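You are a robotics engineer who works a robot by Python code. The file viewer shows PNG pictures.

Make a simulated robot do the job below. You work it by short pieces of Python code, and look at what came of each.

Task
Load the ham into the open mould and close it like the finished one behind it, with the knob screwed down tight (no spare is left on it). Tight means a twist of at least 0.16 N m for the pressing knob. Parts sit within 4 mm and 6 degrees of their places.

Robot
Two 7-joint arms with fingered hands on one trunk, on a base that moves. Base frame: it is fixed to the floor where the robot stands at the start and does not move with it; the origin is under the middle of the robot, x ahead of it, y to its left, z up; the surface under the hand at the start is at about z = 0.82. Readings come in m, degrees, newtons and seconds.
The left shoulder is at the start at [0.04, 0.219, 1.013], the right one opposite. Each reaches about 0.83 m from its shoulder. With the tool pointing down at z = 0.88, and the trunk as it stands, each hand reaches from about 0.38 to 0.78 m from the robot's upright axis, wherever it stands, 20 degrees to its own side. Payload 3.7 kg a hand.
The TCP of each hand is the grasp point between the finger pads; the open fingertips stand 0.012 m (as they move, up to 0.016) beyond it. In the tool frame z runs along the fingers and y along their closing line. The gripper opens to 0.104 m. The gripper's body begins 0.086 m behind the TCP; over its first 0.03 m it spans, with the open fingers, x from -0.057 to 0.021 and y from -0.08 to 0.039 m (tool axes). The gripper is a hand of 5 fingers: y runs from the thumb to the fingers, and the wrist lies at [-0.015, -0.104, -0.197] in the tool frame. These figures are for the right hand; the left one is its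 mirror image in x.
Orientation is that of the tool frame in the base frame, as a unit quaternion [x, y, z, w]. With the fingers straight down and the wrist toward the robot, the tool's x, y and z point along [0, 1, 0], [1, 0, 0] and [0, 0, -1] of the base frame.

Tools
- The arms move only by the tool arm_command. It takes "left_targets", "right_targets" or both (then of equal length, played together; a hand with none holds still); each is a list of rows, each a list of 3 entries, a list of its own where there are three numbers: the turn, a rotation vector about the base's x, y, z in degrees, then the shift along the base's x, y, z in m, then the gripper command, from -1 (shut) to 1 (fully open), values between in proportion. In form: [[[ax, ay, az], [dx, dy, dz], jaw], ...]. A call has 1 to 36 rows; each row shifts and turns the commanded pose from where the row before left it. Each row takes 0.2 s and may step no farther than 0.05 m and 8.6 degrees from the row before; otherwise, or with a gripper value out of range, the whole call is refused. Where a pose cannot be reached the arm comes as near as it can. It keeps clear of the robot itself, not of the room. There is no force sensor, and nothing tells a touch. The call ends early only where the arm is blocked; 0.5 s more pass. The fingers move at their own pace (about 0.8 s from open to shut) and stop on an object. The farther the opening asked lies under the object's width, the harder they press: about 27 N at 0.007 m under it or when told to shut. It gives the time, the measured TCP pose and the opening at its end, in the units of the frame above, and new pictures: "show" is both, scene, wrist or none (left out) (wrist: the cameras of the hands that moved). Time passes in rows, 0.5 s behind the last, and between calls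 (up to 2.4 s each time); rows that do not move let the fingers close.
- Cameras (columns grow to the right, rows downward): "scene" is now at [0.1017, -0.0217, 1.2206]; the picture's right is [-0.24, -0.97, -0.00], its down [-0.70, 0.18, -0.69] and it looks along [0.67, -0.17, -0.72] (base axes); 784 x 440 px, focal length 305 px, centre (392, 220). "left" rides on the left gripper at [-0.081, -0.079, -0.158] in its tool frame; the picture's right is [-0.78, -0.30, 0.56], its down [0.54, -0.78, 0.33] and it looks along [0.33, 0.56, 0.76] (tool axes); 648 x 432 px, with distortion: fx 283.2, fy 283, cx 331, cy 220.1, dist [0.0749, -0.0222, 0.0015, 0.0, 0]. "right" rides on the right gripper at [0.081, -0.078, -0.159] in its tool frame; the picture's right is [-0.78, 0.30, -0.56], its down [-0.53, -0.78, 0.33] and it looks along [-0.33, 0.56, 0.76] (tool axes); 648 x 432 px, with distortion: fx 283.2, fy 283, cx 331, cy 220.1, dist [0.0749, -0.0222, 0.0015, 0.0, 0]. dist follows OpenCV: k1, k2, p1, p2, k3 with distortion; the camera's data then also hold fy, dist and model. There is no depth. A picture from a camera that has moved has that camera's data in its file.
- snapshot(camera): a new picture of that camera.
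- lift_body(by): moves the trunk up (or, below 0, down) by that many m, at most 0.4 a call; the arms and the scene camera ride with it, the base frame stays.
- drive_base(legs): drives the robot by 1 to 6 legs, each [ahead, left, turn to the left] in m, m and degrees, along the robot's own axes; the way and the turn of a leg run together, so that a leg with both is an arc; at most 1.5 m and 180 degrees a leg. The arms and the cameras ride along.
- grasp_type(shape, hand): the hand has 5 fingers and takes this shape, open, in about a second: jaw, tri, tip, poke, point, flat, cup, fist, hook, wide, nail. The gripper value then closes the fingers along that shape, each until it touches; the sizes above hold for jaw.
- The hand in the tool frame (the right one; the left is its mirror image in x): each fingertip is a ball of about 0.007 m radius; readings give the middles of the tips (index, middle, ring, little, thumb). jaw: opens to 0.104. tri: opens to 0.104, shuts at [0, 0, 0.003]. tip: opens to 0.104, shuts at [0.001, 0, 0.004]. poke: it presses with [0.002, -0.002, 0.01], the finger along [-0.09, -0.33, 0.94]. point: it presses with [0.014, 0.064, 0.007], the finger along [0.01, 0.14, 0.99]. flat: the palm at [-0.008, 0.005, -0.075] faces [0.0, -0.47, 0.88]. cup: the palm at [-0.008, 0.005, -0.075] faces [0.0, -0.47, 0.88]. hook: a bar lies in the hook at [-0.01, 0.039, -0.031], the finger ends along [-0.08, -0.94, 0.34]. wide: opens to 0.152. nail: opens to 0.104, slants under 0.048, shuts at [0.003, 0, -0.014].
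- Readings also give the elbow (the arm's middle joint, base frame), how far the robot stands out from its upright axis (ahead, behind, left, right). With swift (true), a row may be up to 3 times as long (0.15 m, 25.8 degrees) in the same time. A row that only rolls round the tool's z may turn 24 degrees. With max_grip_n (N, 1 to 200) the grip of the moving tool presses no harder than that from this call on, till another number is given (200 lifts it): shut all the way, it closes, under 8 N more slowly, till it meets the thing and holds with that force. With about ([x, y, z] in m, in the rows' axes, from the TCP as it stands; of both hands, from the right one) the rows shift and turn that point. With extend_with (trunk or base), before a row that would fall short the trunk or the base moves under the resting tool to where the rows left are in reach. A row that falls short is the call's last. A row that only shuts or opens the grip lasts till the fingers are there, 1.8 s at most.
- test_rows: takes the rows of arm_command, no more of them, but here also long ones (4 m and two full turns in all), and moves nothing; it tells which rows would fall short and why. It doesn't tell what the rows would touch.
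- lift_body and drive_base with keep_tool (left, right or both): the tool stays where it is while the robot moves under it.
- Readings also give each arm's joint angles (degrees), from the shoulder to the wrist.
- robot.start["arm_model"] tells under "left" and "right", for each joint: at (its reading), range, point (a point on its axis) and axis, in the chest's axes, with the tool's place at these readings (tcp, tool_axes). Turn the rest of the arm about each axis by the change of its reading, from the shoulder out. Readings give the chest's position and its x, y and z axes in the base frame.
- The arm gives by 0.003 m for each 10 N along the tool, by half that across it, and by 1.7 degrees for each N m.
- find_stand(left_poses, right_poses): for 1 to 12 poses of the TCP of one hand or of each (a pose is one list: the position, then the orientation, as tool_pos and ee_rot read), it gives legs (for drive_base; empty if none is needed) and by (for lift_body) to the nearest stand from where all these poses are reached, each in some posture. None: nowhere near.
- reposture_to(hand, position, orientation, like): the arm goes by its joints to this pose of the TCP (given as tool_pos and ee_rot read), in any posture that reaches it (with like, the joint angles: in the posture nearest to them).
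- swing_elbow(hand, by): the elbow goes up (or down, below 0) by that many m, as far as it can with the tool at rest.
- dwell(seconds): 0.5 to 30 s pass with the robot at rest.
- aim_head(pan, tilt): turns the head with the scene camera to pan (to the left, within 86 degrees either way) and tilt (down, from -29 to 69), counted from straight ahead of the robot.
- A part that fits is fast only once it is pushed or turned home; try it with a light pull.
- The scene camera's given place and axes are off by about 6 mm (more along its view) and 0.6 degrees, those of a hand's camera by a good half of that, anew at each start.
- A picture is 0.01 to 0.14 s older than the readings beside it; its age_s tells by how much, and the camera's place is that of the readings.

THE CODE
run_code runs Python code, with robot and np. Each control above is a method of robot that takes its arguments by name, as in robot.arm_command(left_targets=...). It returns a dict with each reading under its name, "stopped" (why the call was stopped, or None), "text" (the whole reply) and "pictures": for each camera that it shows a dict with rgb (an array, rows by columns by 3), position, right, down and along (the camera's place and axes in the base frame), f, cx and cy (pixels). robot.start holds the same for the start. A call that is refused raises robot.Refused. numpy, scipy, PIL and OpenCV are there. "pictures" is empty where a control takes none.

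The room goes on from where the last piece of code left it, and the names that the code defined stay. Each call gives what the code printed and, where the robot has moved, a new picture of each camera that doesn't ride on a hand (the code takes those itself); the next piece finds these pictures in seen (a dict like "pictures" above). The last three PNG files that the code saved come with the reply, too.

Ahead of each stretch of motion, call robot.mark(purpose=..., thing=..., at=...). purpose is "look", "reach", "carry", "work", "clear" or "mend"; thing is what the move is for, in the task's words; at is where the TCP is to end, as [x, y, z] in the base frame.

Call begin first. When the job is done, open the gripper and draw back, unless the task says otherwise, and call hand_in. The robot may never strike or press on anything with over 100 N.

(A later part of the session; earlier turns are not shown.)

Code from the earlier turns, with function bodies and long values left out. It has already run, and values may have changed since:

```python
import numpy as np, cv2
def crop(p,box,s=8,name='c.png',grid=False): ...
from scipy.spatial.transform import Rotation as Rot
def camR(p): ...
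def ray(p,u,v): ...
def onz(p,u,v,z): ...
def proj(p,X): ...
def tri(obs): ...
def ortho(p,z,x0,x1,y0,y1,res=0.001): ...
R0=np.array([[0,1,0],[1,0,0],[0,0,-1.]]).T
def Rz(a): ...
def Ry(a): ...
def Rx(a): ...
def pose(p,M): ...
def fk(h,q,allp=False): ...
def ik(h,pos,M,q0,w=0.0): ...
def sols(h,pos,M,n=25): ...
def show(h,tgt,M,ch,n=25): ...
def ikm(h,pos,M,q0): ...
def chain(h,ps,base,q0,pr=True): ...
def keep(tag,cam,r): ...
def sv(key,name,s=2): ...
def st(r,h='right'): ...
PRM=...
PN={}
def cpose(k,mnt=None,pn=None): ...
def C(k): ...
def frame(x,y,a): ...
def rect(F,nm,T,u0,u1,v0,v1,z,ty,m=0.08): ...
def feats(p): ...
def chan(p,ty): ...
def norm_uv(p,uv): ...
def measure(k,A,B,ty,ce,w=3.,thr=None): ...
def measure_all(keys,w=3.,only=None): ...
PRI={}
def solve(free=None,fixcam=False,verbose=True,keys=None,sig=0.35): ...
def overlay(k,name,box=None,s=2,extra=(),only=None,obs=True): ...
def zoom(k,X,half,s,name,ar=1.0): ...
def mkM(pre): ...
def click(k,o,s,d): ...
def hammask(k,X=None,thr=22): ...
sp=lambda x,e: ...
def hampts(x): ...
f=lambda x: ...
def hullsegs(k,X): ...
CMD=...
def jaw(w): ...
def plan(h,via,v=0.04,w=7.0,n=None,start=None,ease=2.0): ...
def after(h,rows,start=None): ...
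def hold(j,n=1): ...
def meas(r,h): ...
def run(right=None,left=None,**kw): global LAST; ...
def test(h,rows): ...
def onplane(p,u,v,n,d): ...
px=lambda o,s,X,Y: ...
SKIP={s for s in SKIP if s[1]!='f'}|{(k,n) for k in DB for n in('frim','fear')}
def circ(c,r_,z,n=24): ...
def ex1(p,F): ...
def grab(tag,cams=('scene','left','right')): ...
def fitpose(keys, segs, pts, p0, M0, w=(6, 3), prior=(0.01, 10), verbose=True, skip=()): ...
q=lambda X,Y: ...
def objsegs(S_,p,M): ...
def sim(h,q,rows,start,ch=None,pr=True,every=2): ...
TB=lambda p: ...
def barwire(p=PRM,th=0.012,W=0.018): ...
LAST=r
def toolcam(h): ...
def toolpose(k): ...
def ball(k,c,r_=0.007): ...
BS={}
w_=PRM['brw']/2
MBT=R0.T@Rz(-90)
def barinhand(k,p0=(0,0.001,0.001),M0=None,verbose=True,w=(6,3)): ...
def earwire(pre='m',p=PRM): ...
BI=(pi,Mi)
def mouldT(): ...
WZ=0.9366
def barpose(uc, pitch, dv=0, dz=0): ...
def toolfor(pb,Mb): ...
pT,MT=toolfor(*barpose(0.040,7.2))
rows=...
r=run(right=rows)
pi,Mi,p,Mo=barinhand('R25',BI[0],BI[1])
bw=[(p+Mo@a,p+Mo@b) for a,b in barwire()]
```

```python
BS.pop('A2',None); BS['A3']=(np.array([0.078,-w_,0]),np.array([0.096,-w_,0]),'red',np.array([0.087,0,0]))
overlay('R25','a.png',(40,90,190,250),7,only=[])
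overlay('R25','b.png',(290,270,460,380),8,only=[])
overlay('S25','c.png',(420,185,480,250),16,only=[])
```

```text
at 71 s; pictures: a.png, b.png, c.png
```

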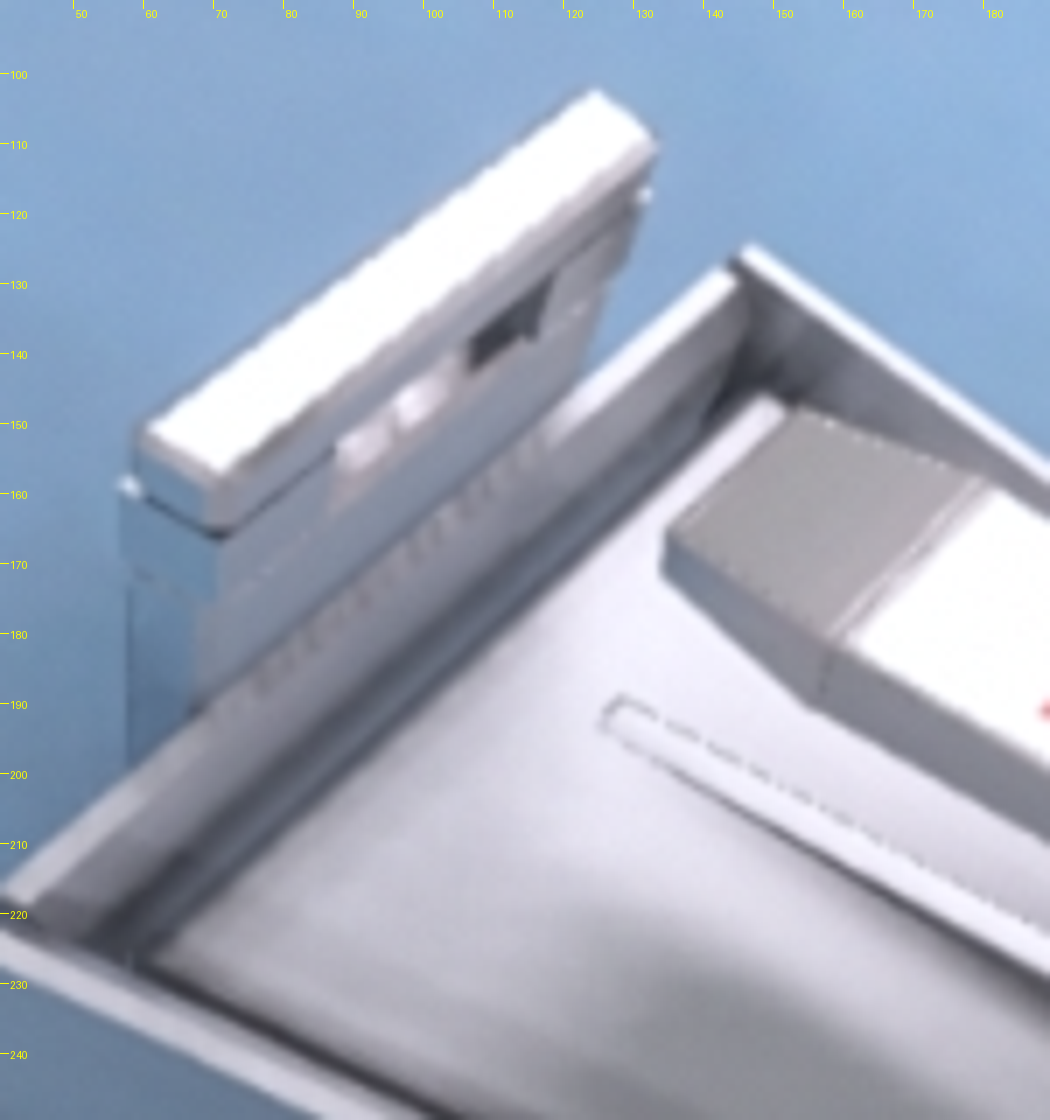

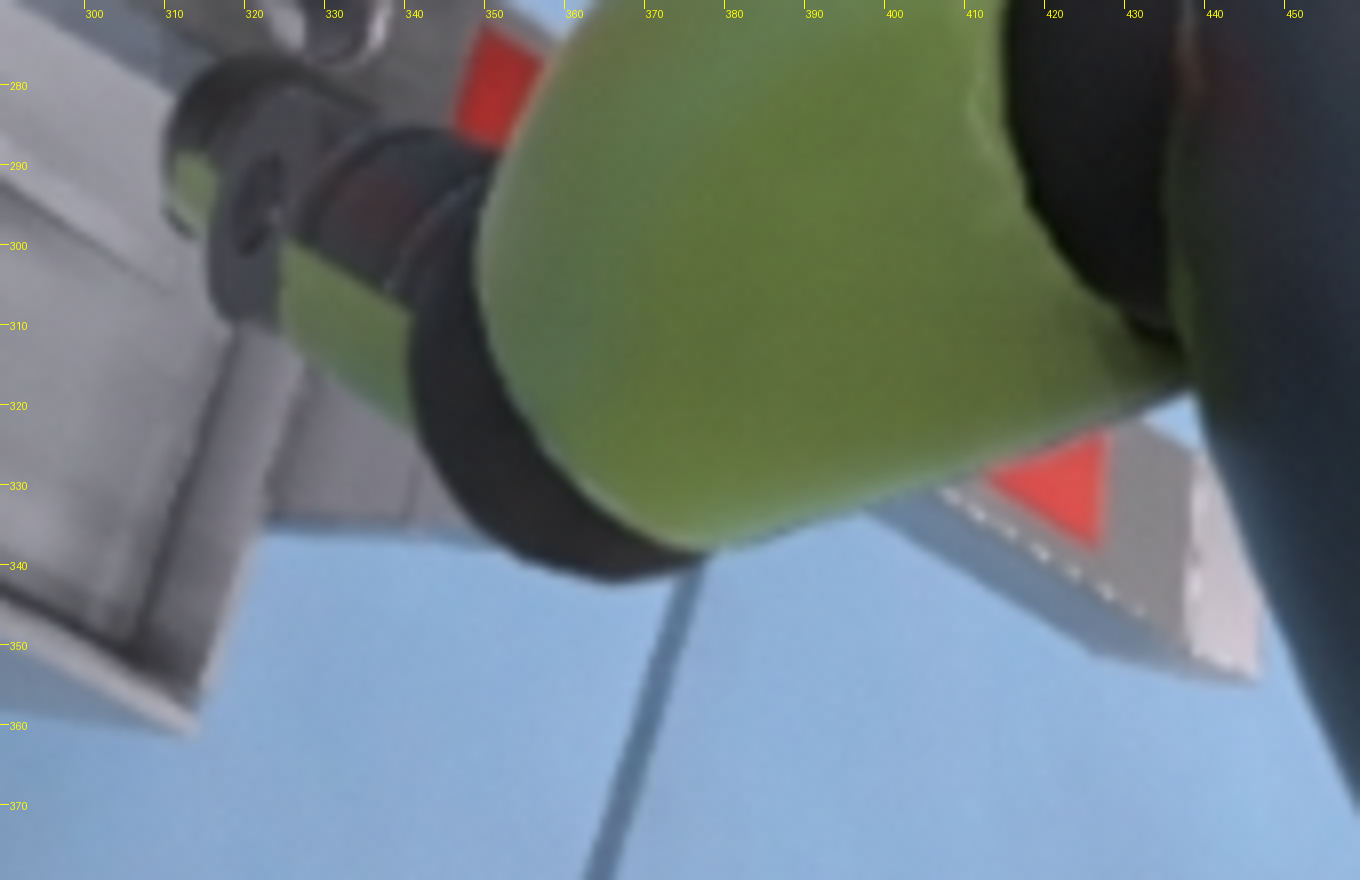

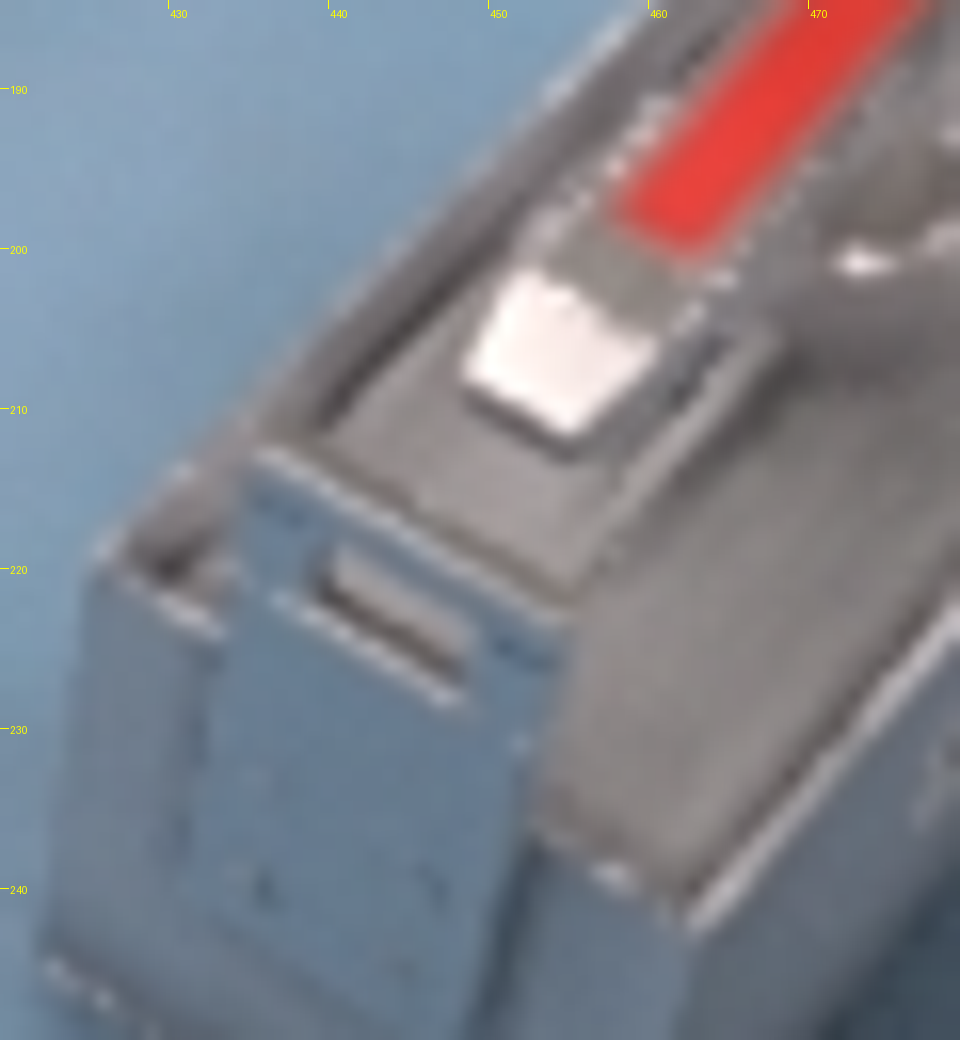

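```python
click('R25',(40,90),7,{'me-+':(627,115),'me--':(178,453),'mr-+':(742,255),'mw-+i1':(556,272),'mw--i1':(337,445),'mw--i0':(328,517),'mw-+i0':(545,340)})
click('R25',(290,270),8,{'mr+-':(190,725)})
click('S25',(420,185),16,{'mr-+':(103,555),'mr--':(690,925),'mw-+o1':(328,535),'mw--o1':(482,622),'mw-+o0':(300,607),'mw--o0':(463,705)})
click('R12',(405,315),14,{'mw+-i0':(500,522)})
SKIP.update({('S25','mrim-u'),('S25','mrim+u'),('S25','mear+'),('R25','mear'),('R25','mrim+u'),('R25','mrim-u'),('R25','mrim+v')})
measure_all(['R25','S25'],3,only=['far','mrim','mear'])
PRI['et']=(0.005,0.0005)
solve()
print(PN['R25'],PN['S25'])
def barrel(keys,verbose=True,w=(4,3),skip=(),pts=[]):
    k=[x for x in keys if x[0]=='R'][0]; pt,M=toolpose(k)
    sk={(k,'A+v'),(k,'A-v')}|{(x,n) for x in keys if x[0]=='S' for n in('A1','A3','A+u','A-u','B+u','A+v','A-v')}|set(skip)
    p,Mo=fitpose(keys,BS,pts,pt+M@BI[0],M@BI[1],w=w,prior=(0.005,3),verbose=verbose,skip=sk)
    o,Mm=mouldT(); pl,Ml=Mm.T@(p-o),Mm.T@Mo
    ax=pl+Ml@[0,0,-0.006]; d=Ml[:,0]
    at=lambda u:(ax+d*(u-ax[0])/d[0])
    print('mould frame: middle',ax,'pitch %.2f yaw %.2f roll %.1f'%(np.degrees(np.arcsin(d[2])),np.degrees(np.arctan2(d[1],d[0])),np.degrees(np.arcsin(Ml[2,1]))),
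      '| axis at left window',np.round((at(-PRM['eL']/2)[1:]-[0,WZ])*1e3,1),'at right',np.round((at(PRM['eL']/2)[1:]-[0,WZ])*1e3,1))
    print('in tool',M.T@(p-pt),Rot.from_matrix(M.T@Mo@MBT.T).as_rotvec(degrees=True),'tool-cmd mm',np.round((pt-CMD['right'][0])*1e3,1))
    return p,Mo,(M.T@(p-pt),M.T@Mo)
WZ=(PRM['wz0']+PRM['wz1'])/2
p,Mo,bi=barrel(['R25']); p,Mo,bi=barrel(['R25','S25'])
```

```text
n 265 med 0.10010803708484041 bad [(('S0', 'me--'), [-1.2, 0.2]), (('R25', 'mr-+'), [1.4, 0.4]), (('R25', 'mw-+i0'), [-1.5, 0.4])]
{'tz': (0.82, 2.0), 'lx': (0.532, 0.8), 'ly': (-0.0652, 0.7), 'la': (-17.7853, 0.1), 'lL': (0.1911, 0.3), 'lW': (0.075, 0.2), 'lz': (0.8236, 1.8), 'mx': (0.3821, 0.9), 'my': (-0.4302, 0.8), 'ma': (-81.951, 0.1), 'mL': (0.2017, 0.5), 'mW': (0.0858, 0.2), 'mz': (0.9083, 1.8), 'eW': (0.0414, 0.2), 'ez': (0.9524, 1.8), 'eL': (0.2099, 0.5), 'fx': (0.7075, 1.8), 'fy': (-0.4525, 1.4), 'fa': (-16.2983, 0.3), 'bx': (0.3936, 0.8), 'by': (0.204, 0.7), 'ba': (-91.6773, 0.1), 'bz': (0.831, 1.8), 'br0': (0.0161, 0.1), 'br1': (0.0978, 0.2), 'brw': (0.0118, 0.1), 'bW': (0.0191, 0.5), 'rx': (0.8149, 22.4), 'ry': (-0.1962, 22.4), 'ra': (-90.2351, 0.2), 'rL': (0.2466, 44.7), 'rW': (0.1301, 44.7), 'rz': (0.8355, 2.0), 'e0': (0.226, 50.0), 'e1': (0.9414, 1.4), 'ea': (-0.1325, 0.1), 'et': (0.0055, 0.3), 'wW': (0.0216, 0.3), 'wz0': (0.9311, 1.8), 'wz1': (0.9442, 1.8), 'kx': (0.5997, 0.8), 'ky': (-0.0751, 0.8), 'ka': (-18.3131, 0.1), 'bS': (0.1117, 0.4), 'bL': (0.1249, 0.4), 'btW': (0.0148, 0.4), 'btd': (0.003, 0.4), 'btb': (0.0092, 0.7)}
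scene [-2.8  2.2 -1.7] [-0.61 -0.15  0.22]
left [-0.6 -2.4 -2.9] [ 0.08  0.08 -0.15]
right [-1.1  0.6  0.1] [-0.1   0.09  0.28]
[ 0.0001  0.0005  0.0001 -0.     -0.001   0.0012] [ 0.0001  0.0001  0.      0.0002  0.     -0.    ]
[('R25', 'A+u'), ('R25', 'A-u'), ('R25', 'B+v'), ('R25', 'B-v'), ('R25', 'B+u'), ('R25', 'B-u'), ('R25', 'A1'), ('R25', 'A3')] res [ 0.3 -0.2  0.  -0.8  0.1 -0.1  0.2 -0.2  0.4  0.1  0.  -0.  -0.1 -0.4
  0.4  0. ] shift [ 0.14 -0.76 -0.45 -0.92  0.06 -0.71] sd [0.17 0.11 0.26 0.26 1.34 0.23]
mould frame: middle [ 0.0403 -0.001   0.969 ] pitch 8.18 yaw -0.47 roll -0.4 | axis at left window [ 0.2 10.5] at right [-1.5 40.7]
in tool [-0.0008  0.0016  0.001 ] [ 0.2304 -0.0764  1.0498] tool-cmd mm [-1.  -0.9  2.7]
[('R25', 'A+u'), ('R25', 'A-u'), ('R25', 'B+v'), ('R25', 'B-v'), ('R25', 'B+u'), ('R25', 'B-u'), ('R25', 'A1'), ('R25', 'A3'), ('S25', 'B+v'), ('S25', 'B-v'), ('S25', 'B-u')] res [ 0.2 -0.4  0.3 -0.5  0.1 -0.   0.3 -0.2  0.8  0.4 -0.1 -0.2 -0.1 -0.3
  0.4  0.  -0.3 -0.5  0.1  0.2 -0.4 -1.2] shift [ 0.22 -0.75 -0.59 -1.03 -0.05 -0.77] sd [0.16 0.11 0.23 0.24 1.33 0.22]
mould frame: middle [ 0.0403 -0.0009  0.9689] pitch 8.30 yaw -0.53 roll -0.3 | axis at left window [ 0.4 10. ] at right [-1.5 40.7]
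in tool [-0.0008  0.0017  0.0012] [ 0.1497 -0.2013  1.1162] tool-cmd mm [-1.  -0.9  2.7]
at 71 s; pictures: none, as the robot has not moved
```

```python
WZ=0.9372; BI=bi
def viabar(cur,tgt,j=None):
    (p0,M0),(p1,M1)=cur,tgt; D=M1@M0.T; pc,Mc,_=CMD['right']
    return (p1+D@(pc-p0),D@Mc,j)
cur=(p,Mo)
robot.mark(purpose='carry',thing='cross bar, into the left window',at=list(map(float,viabar(cur,barpose(-0.029,7.2))[0])))
r=run(right=plan('right',[viabar(cur,barpose(0.035,7.2)),viabar(cur,barpose(0.028,7.2)),viabar(cur,barpose(0.017,7.2))],v=0.007)); grab(26,('right','scene'))
def lockM(tag):
    for k in ('R%s'%tag,'S%s'%tag):
        SKIP.update({(k,'mrim-u'),(k,'mrim+u'),(k,'mear+')})
        if k[0]=='R': SKIP.update({(k,'mear'),(k,'mrim+v')})
    measure_all(['R%s'%tag,'S%s'%tag],3,only=['far','mrim','mear'])
lockM(26); solve(free=[],fixcam=True,keys=['R26','S26'],verbose=False)
p,Mo,bi=barrel(['R26','S26'])
bw=[(p+Mo@a,p+Mo@b) for a,b in barwire()]
overlay('R26','a.png',(60,80,230,250),6,bw+earwire(),only=['mrim']);overlay('R26','b.png',(60,60,480,400),3,only=['mrim']);overlay('S26','c.png',(410,130,530,260),8,only=[])
```

```text
t 73.2 stopped None right [0.384, -0.4433, 0.9578] [-7.06 -0.73  9.01] open 0.0191 q [78.1, 120.5, -86.5, 128.8, 82.6, -43.8, 1.1] elb [-0.008, -0.4729, 1.2033]
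   err mm [0.6 0.5 1. ] deg [-0.17  0.01  0.02]
["right joints allow a turn about the tool's z of: [100.0, -140.0]"]
[('R26', 'A+u'), ('R26', 'A-u'), ('R26', 'B+v'), ('R26', 'B-v'), ('R26', 'B+u'), ('R26', 'B-u'), ('R26', 'A1'), ('R26', 'A3'), ('S26', 'B+v'), ('S26', 'B-v'), ('S26', 'B-u')] res [ 0.4  0.3 -0.4 -1.   0.4  0.1 -0.2 -0.3 -0.3 -0.6  0.2  0.3 -0.4 -0.5
  0.6 -0.   0.1 -0.2  0.2  0.4  2.1  2. ] shift [-0.12 -0.16  0.13  0.35  0.42  0.2 ] sd [0.17 0.11 0.25 0.25 1.34 0.21]
mould frame: middle [0.0156 0.0017 0.9509] pitch 6.81 yaw 0.12 roll -0.1 | axis at left window [ 1.5 -0.7] at right [ 1.9 24.4]
in tool [-0.0009  0.0015  0.0011] [0.4847 0.2073 0.8758] tool-cmd mm [ 0.8 -0.1  1. ]
at 73 s; pictures: scene, a.png, b.png, c.png
```

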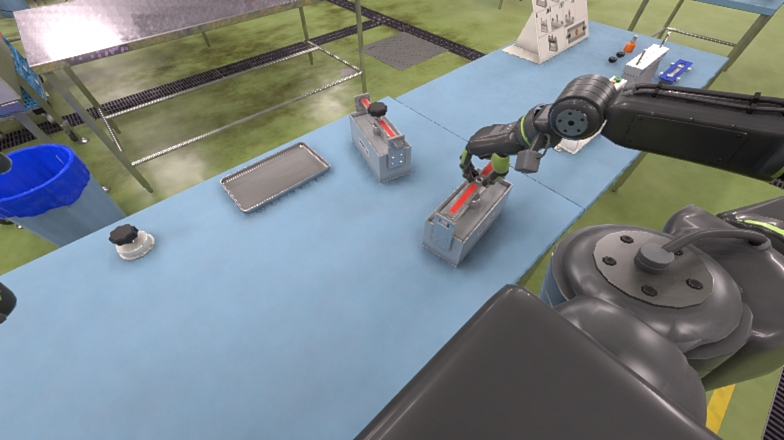

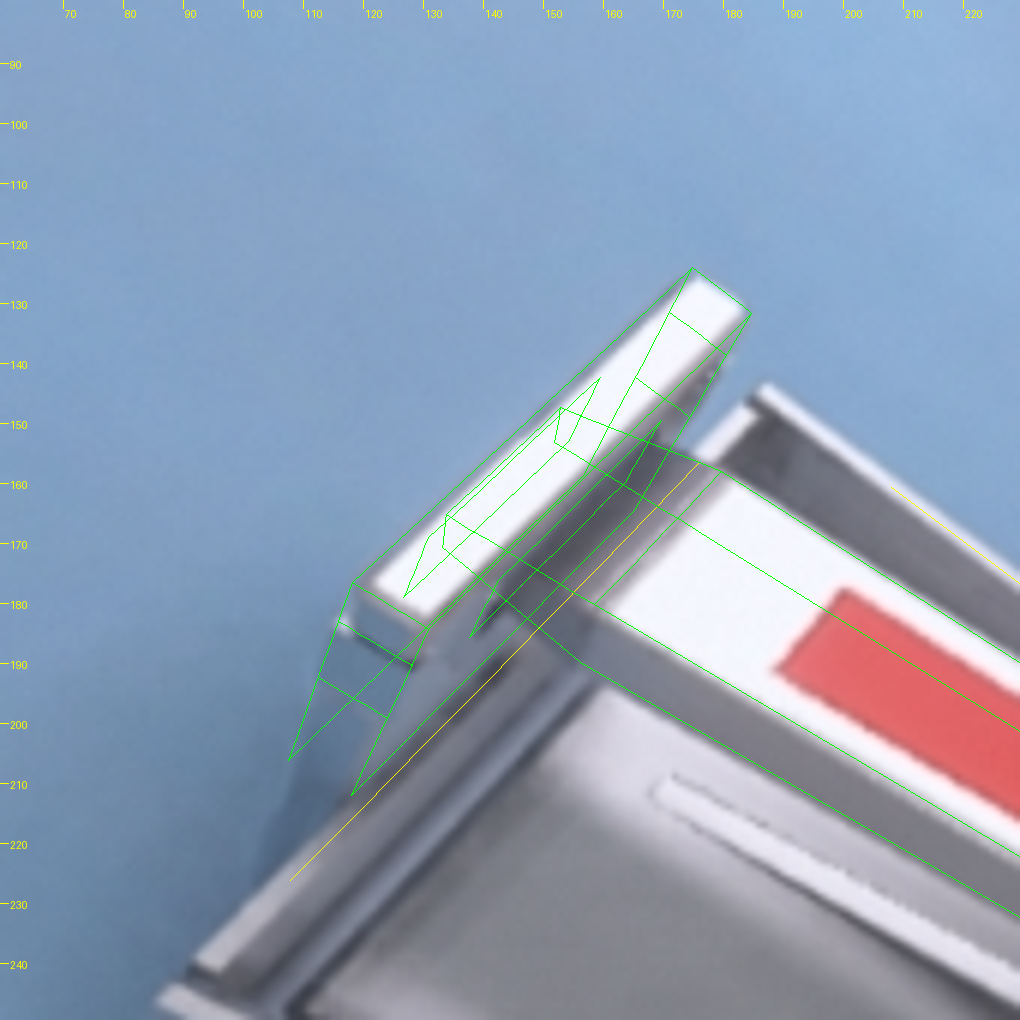

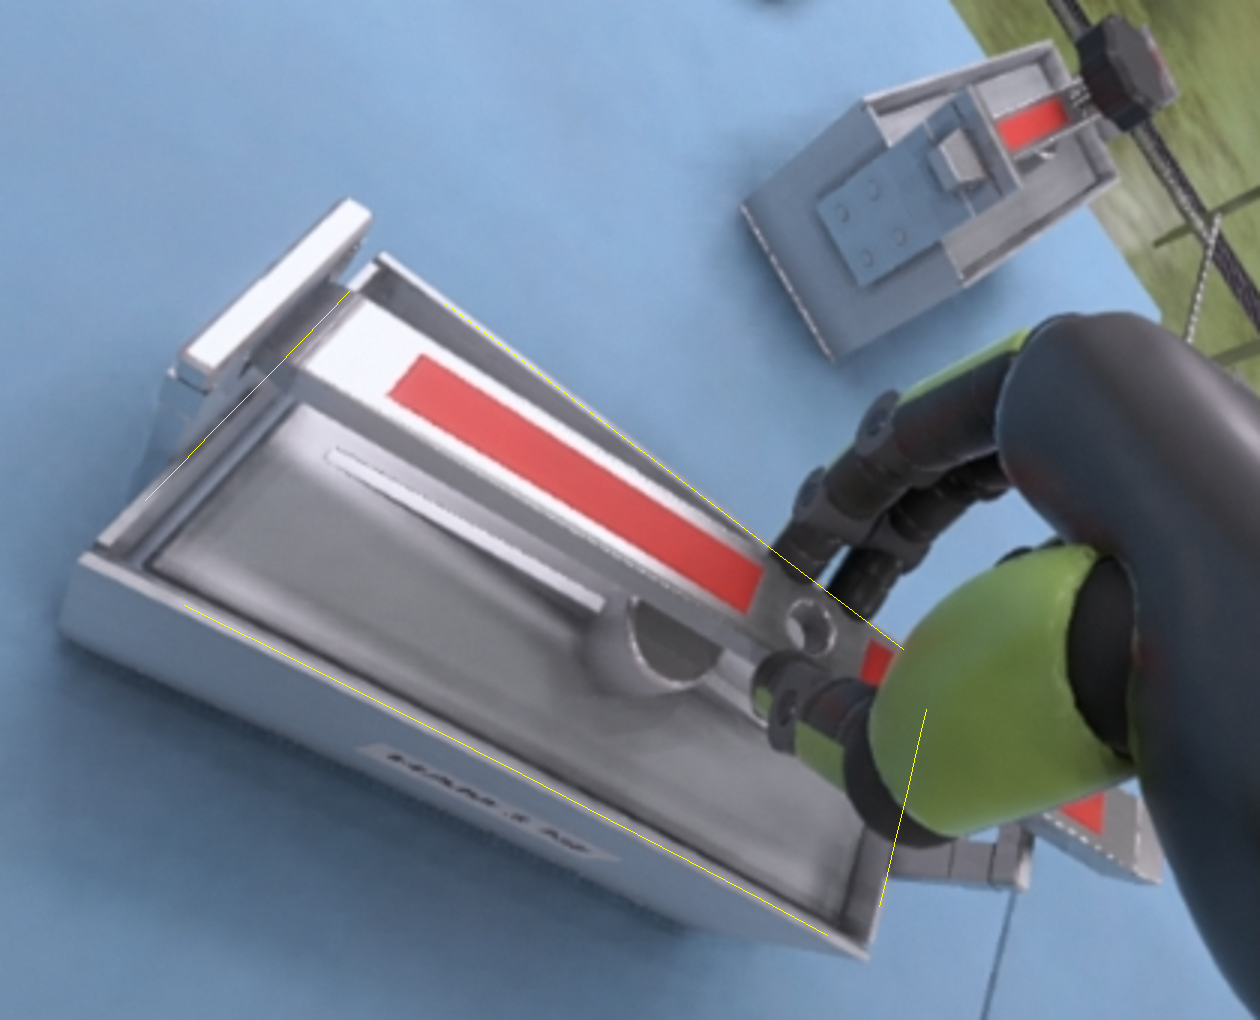

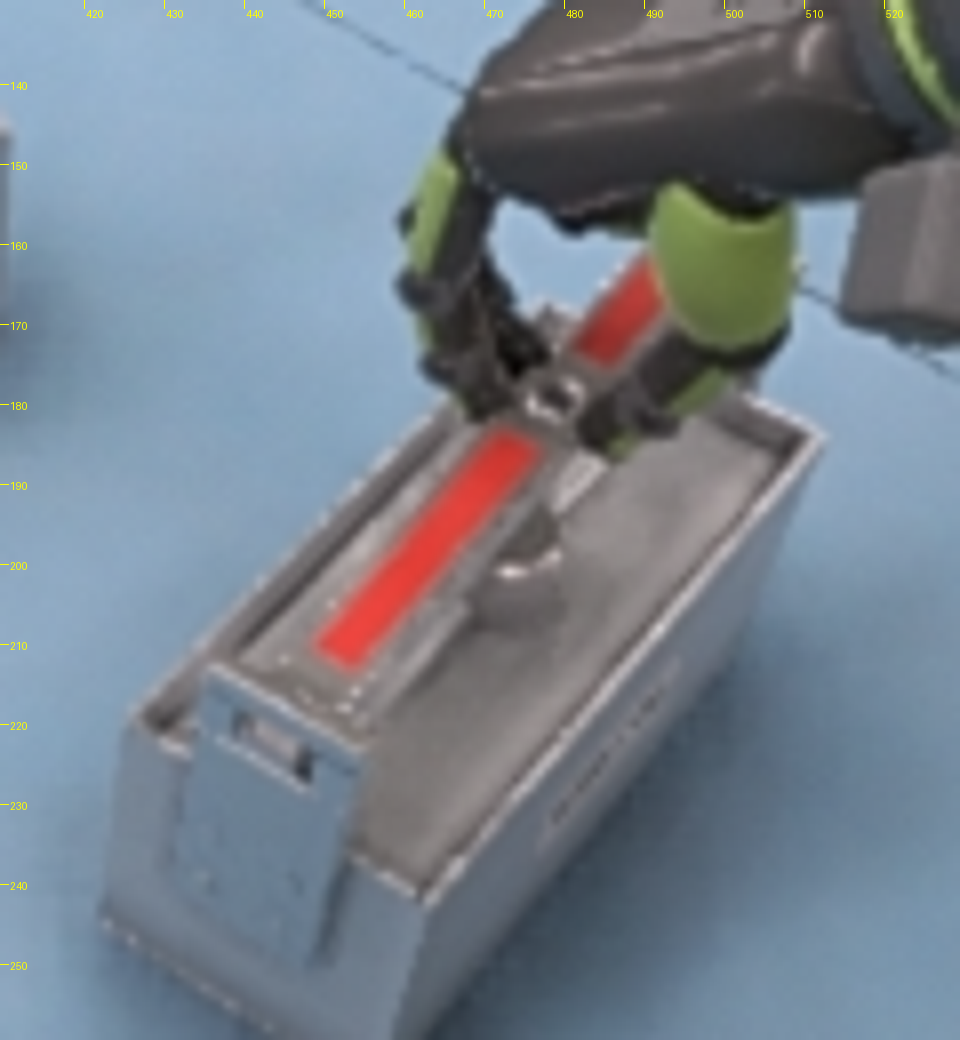

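```python
BI=bi; cur=(p,Mo)
r=run(right=plan('right',[viabar(cur,barpose(0.013,6.9,dv=0.0003,dz=-0.0002)),viabar(cur,barpose(-0.029,6.9,dv=0.0003,dz=-0.0002))],v=0.007)); grab(27,('right','scene'))
lockM(27); solve(free=[],fixcam=True,keys=['R27','S27'],verbose=False)
p,Mo,bi=barrel(['R27','S27'],skip={('R27','B-u'),('S27','B-u')})
bw=[(p+Mo@a,p+Mo@b) for a,b in barwire()]
overlay('R27','a.png',(80,80,500,400),3,bw+earwire(),only=['mrim']);overlay('R27','b.png',(80,80,500,400),3,only=[]);overlay('S27','c.png',(410,130,530,260),8,only=['mrim'])
```

```text
t 75.3 stopped None right [0.3762, -0.398, 0.9538] [-6.9  -0.73  9.01] open 0.0191 q [78.5, 120.5, -87.9, 137.8, 72.7, -45.1, 13.7] elb [-0.009, -0.4749, 1.2013]
   err mm [0.5 1.3 1.7] deg [0.06 0.16 0.13]
["right joints allow a turn about the tool's z of: [20.0, -210.0]"]
[('R27', 'A+u'), ('R27', 'A-u'), ('R27', 'B+v'), ('R27', 'B-v'), ('R27', 'B+u'), ('R27', 'A1'), ('R27', 'A3'), ('S27', 'B+v'), ('S27', 'B-v')] res [ 0.1  0.1  0.  -0.8  0.2 -0.2 -0.  -0.3  0.4  0.1 -0.1 -0.4  0.6 -0.1
 -0.1 -0.2  0.4  0.4] shift [-0.38  0.08  0.34  0.39 -0.13  0.28] sd [0.65 0.59 1.01 0.36 1.44 0.23]
mould frame: middle [-0.0298 -0.0006  0.9473] pitch 6.45 yaw 0.33 roll -0.0 | axis at left window [-1.   1.6] at right [ 0.2 25.3]
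in tool [-0.0008  0.0012  0.0007] [0.2627 0.5682 0.6213] tool-cmd mm [ 0.3 -0.1  1.8]
at 75 s; pictures: scene, a.png, b.png, c.png
```

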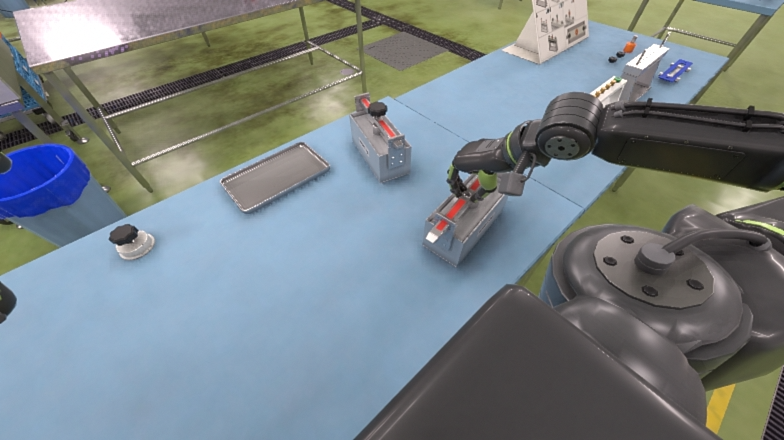

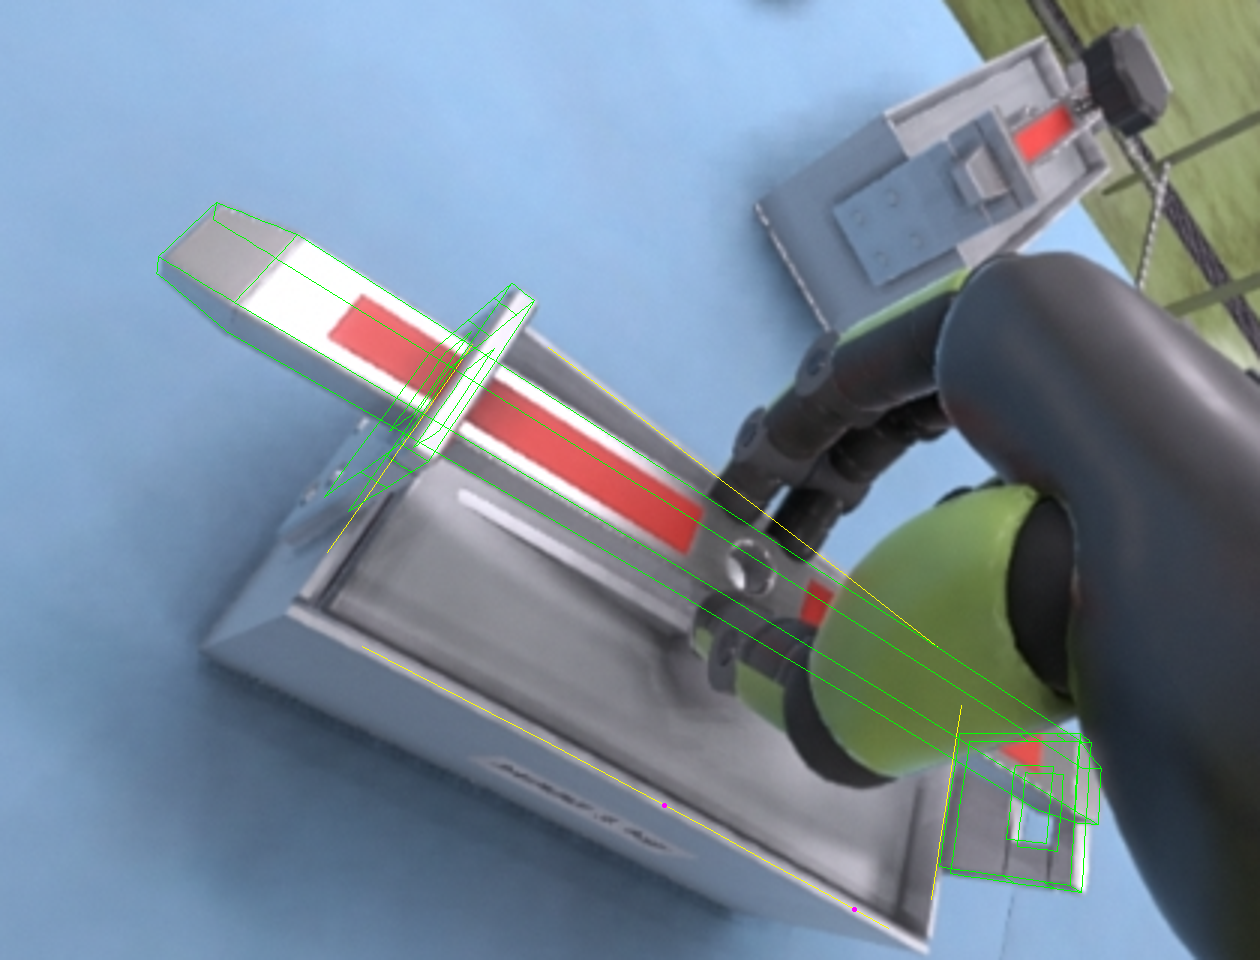

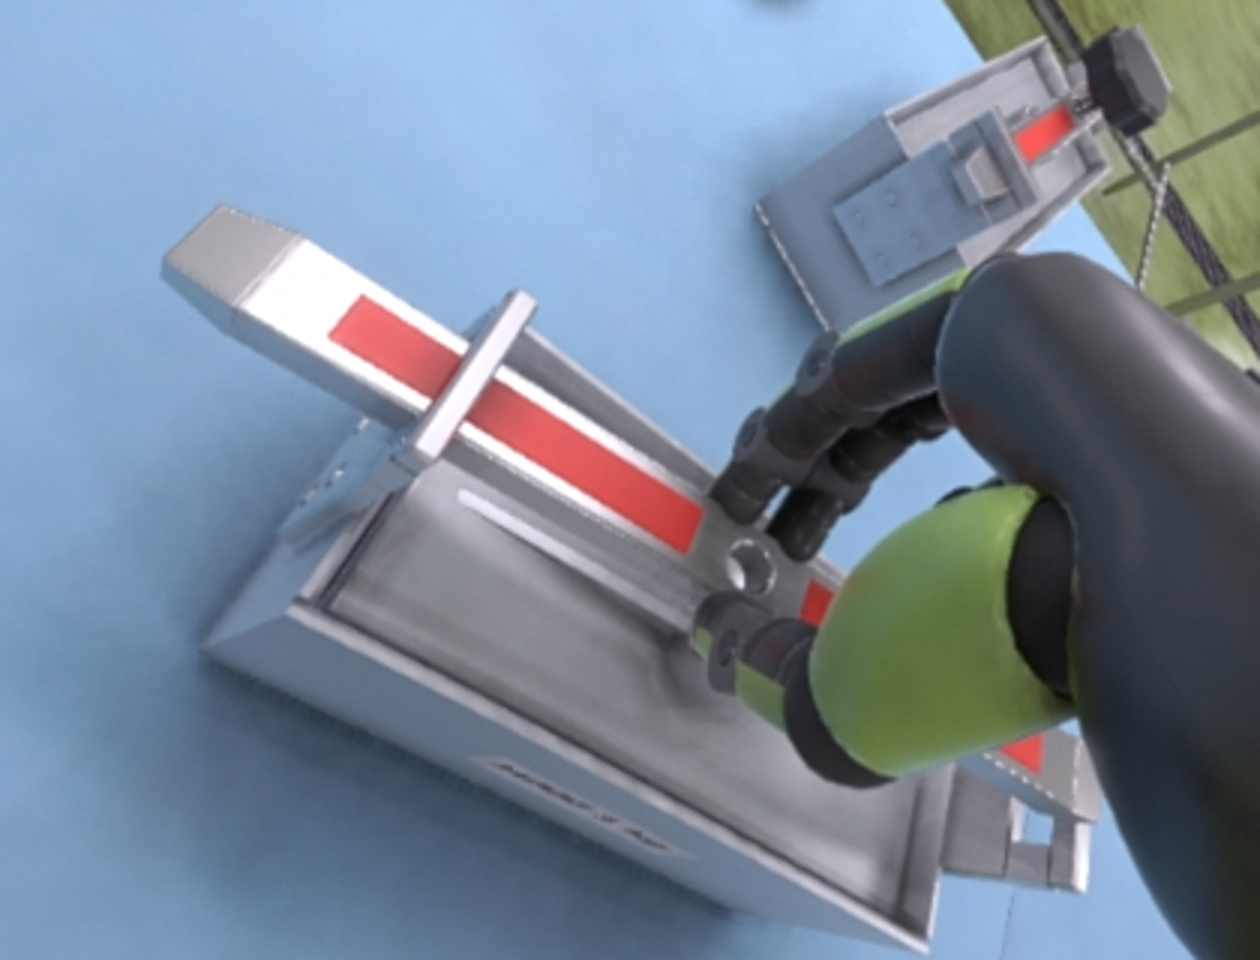

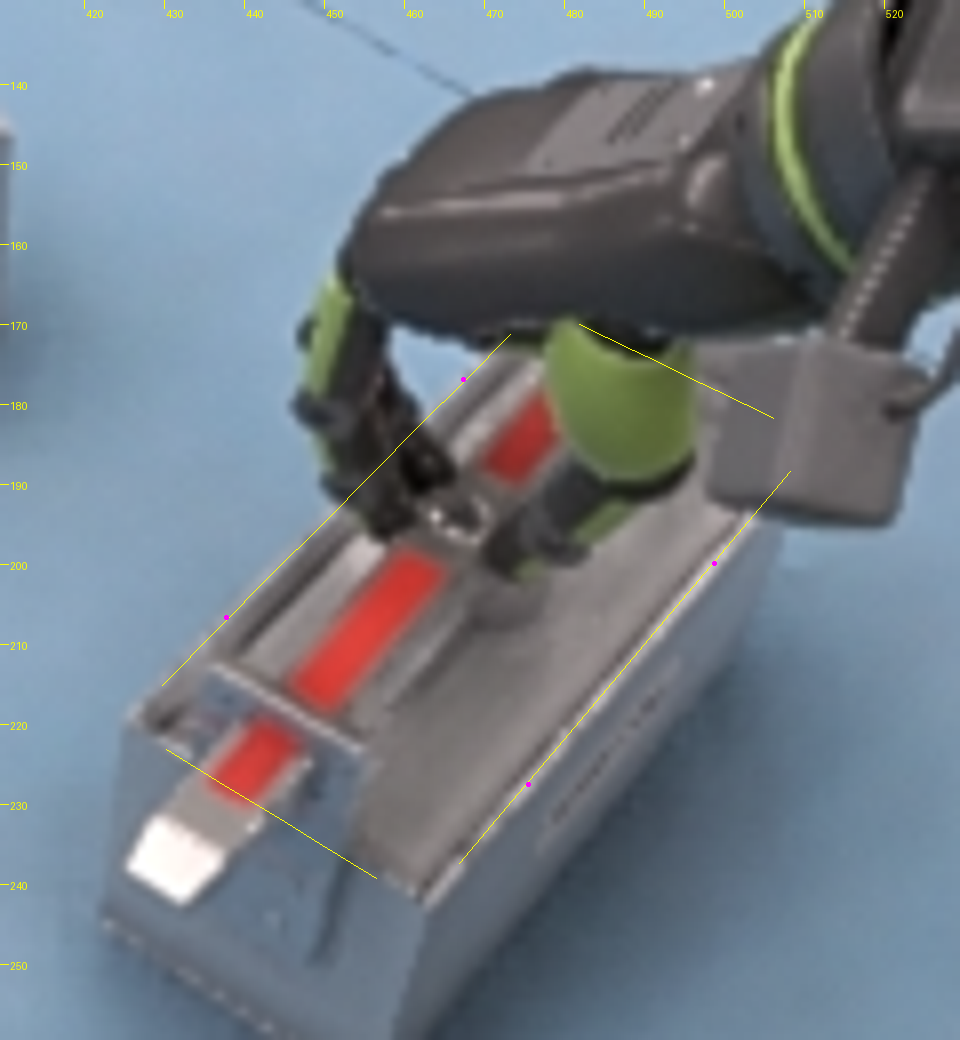

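```python
click('R27',(80,80),3,{'mr--':(296,611),'mr+-':(926,947),'me-+':(524,294),'me--':(421,461),'me+-':(1080,886),'mw+-i0':(1009,843),'mw+-i1':(1052,844)})
click('R26',(60,60),3,{'mr-+':(383,257),'mr--':(88,557),'mr+-':(866,956),'me-+':(362,205),'me--':(196,364),'me+-':(1019,886)})
solve(free=[],fixcam=True,keys=['R26','S26','R27','S27'])
print(PN['R26'],PN['R27'])
p,Mo,bi=barrel(['R26','S26'])
p,Mo,bi=barrel(['R27','S27'],skip={('S27','B-u')})
overlay('R27','a.png',(380,300,460,390),12,earwire()+[(p+Mo@a,p+Mo@b) for a,b in barwire()],only=[])
```

```text
n 15 med 0.14267149523575723 bad [(('R27', 'me-+'), [1.2, 0.4]), (('R27', 'me--'), [-0.1, -1.6]), (('R27', 'me+-'), [-0.3, 1.3])]
{}
[ 0.0001  0.      0.0014 -0.0007 -0.001  -0.0002] [ 0.0002  0.001  -0.      0.0008 -0.0003 -0.0005]
[('R26', 'A+u'), ('R26', 'A-u'), ('R26', 'B+v'), ('R26', 'B-v'), ('R26', 'B+u'), ('R26', 'B-u'), ('R26', 'A1'), ('R26', 'A3'), ('S26', 'B+v'), ('S26', 'B-v'), ('S26', 'B-u')] res [ 0.4  0.2 -0.3 -0.9  0.5  0.1 -0.1 -0.3 -0.2 -0.5  0.1  0.2 -0.4 -0.5
  0.7 -0.  -0.  -0.3  0.1  0.3  1.5  1.5] shift [-0.03 -0.13 -0.05 -0.06  0.05 -0.04] sd [0.17 0.11 0.24 0.25 1.33 0.21]
mould frame: middle [0.0156 0.0014 0.9515] pitch 6.89 yaw 0.08 roll -0.2 | axis at left window [ 1.2 -0.3] at right [ 1.5 25.1]
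in tool [-0.001   0.0015  0.0011] [0.5479 0.1581 0.9037] tool-cmd mm [  8.3 -44.6   6.4]
[('R27', 'A+u'), ('R27', 'A-u'), ('R27', 'B+v'), ('R27', 'B-v'), ('R27', 'B+u'), ('R27', 'B-u'), ('R27', 'A1'), ('R27', 'A3'), ('S27', 'B+v'), ('S27', 'B-v')] res [ 0.1  0.   0.1 -0.8  0.1 -0.2 -0.  -0.3  0.3 -0.   0.   0.1 -0.1 -0.4
  0.6 -0.1  0.2 -0.   0.6  0.5] shift [-0.04 -0.23 -0.19  0.24 -0.4   0.22] sd [0.17 0.11 0.25 0.26 1.34 0.2 ]
mould frame: middle [-0.0305 -0.0004  0.9467] pitch 6.58 yaw 0.20 roll 0.3 | axis at left window [-0.6  0.9] at right [ 0.1 25.1]
in tool [-0.0011  0.0015  0.0013] [0.0336 0.3844 0.7089] tool-cmd mm [0.1 0.9 1.7]
at 75 s; pictures: a.png
```

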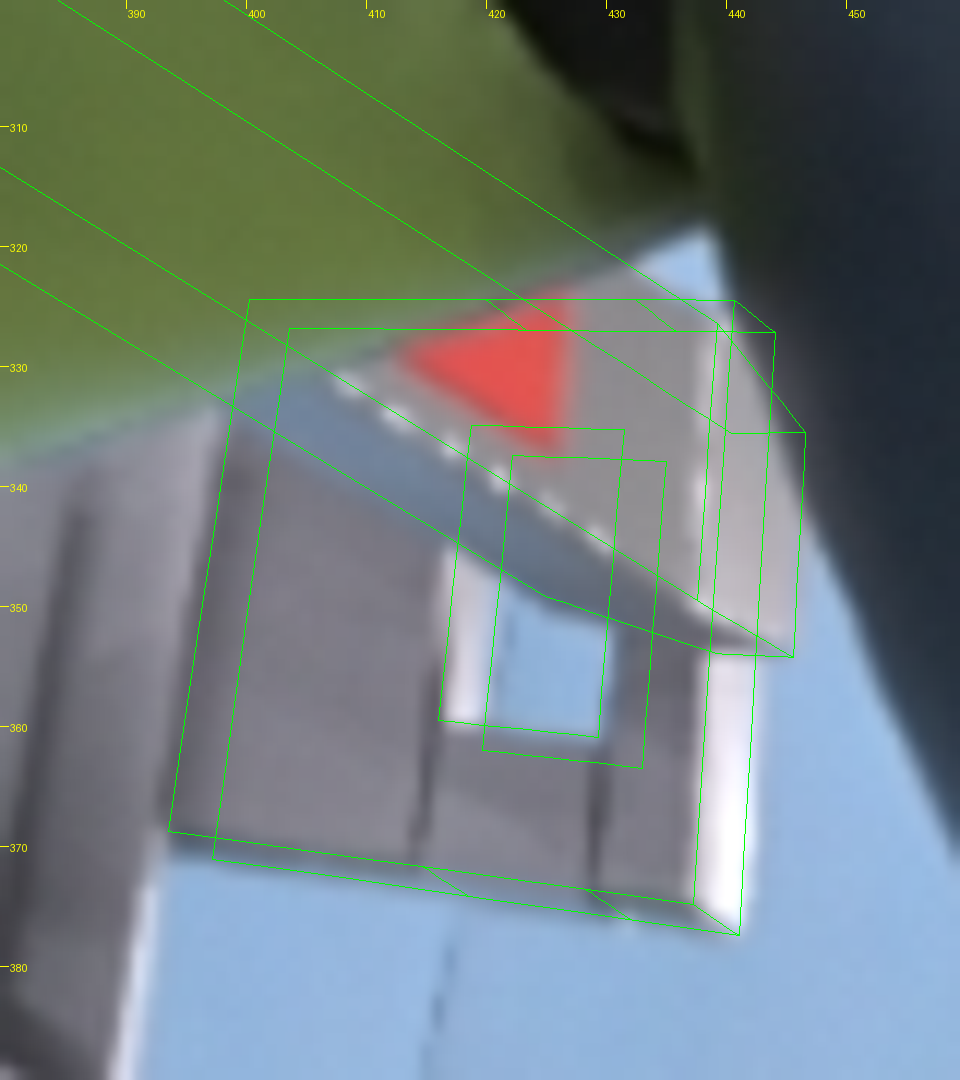

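```python
BI=bi; cur=(p,Mo); WZ=0.9378
robot.mark(purpose='carry',thing='cross bar, into the right window',at=list(map(float,viabar(cur,barpose(0,0))[0])))
r=run(right=plan('right',[viabar(cur,barpose(-0.030,3.3)),viabar(cur,barpose(-0.029,0)),viabar(cur,barpose(-0.019,0))],v=0.006,w=2)); grab(28,('right','scene'))
lockM(28); solve(free=[],fixcam=True,keys=['R28','S28'],verbose=False)
p,Mo,bi=barrel(['R28','S28'],skip={('S28','B-u')})
overlay('R28','a.png',(80,80,500,400),3,earwire(),only=['mrim']);overlay('R28','b.png',(380,300,460,390),12,only=[]);overlay('S28','c.png',(410,130,530,260),8,only=['mrim'])
```

```text
t 77.2 stopped None right [0.3784, -0.4111, 0.9441] [-0.41 -0.24  8.6 ] open 0.0191 q [77.8, 120.4, -89.6, 131.0, 85.2, -41.2, 3.7] elb [-0.0096, -0.4724, 1.2028]
   err mm [0.6 0.1 0.8] deg [ 0.02 -0.05 -0.06]
["right joints allow a turn about the tool's z of: [140.0, -190.0]"]
[('R28', 'A+u'), ('R28', 'A-u'), ('R28', 'B+v'), ('R28', 'B-v'), ('R28', 'B+u'), ('R28', 'B-u'), ('R28', 'A1'), ('R28', 'A3'), ('S28', 'B+v'), ('S28', 'B-v')] res [-0.1  0.1  0.2 -0.5  0.5 -0.1 -0.   0.1  0.3  0.1 -0.1 -0.  -0.2 -0.3
  0.5 -0.1 -0.6 -0.7  0.  -0. ] shift [-0.03 -0.09 -0.22  0.48 -0.27  0.23] sd [0.17 0.1  0.26 0.26 1.36 0.13]
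mould frame: middle [-0.0185 -0.0003  0.9366] pitch -0.29 yaw 0.08 roll 0.5 | axis at left window [-0.4 -0.7] at right [-0.1 -1.8]
in tool [-0.0012  0.0014  0.0015] [-0.3005  0.8226  0.4776] tool-cmd mm [-0.1  0.3  0.8]
at 77 s; pictures: scene, a.png, b.png, c.png
```

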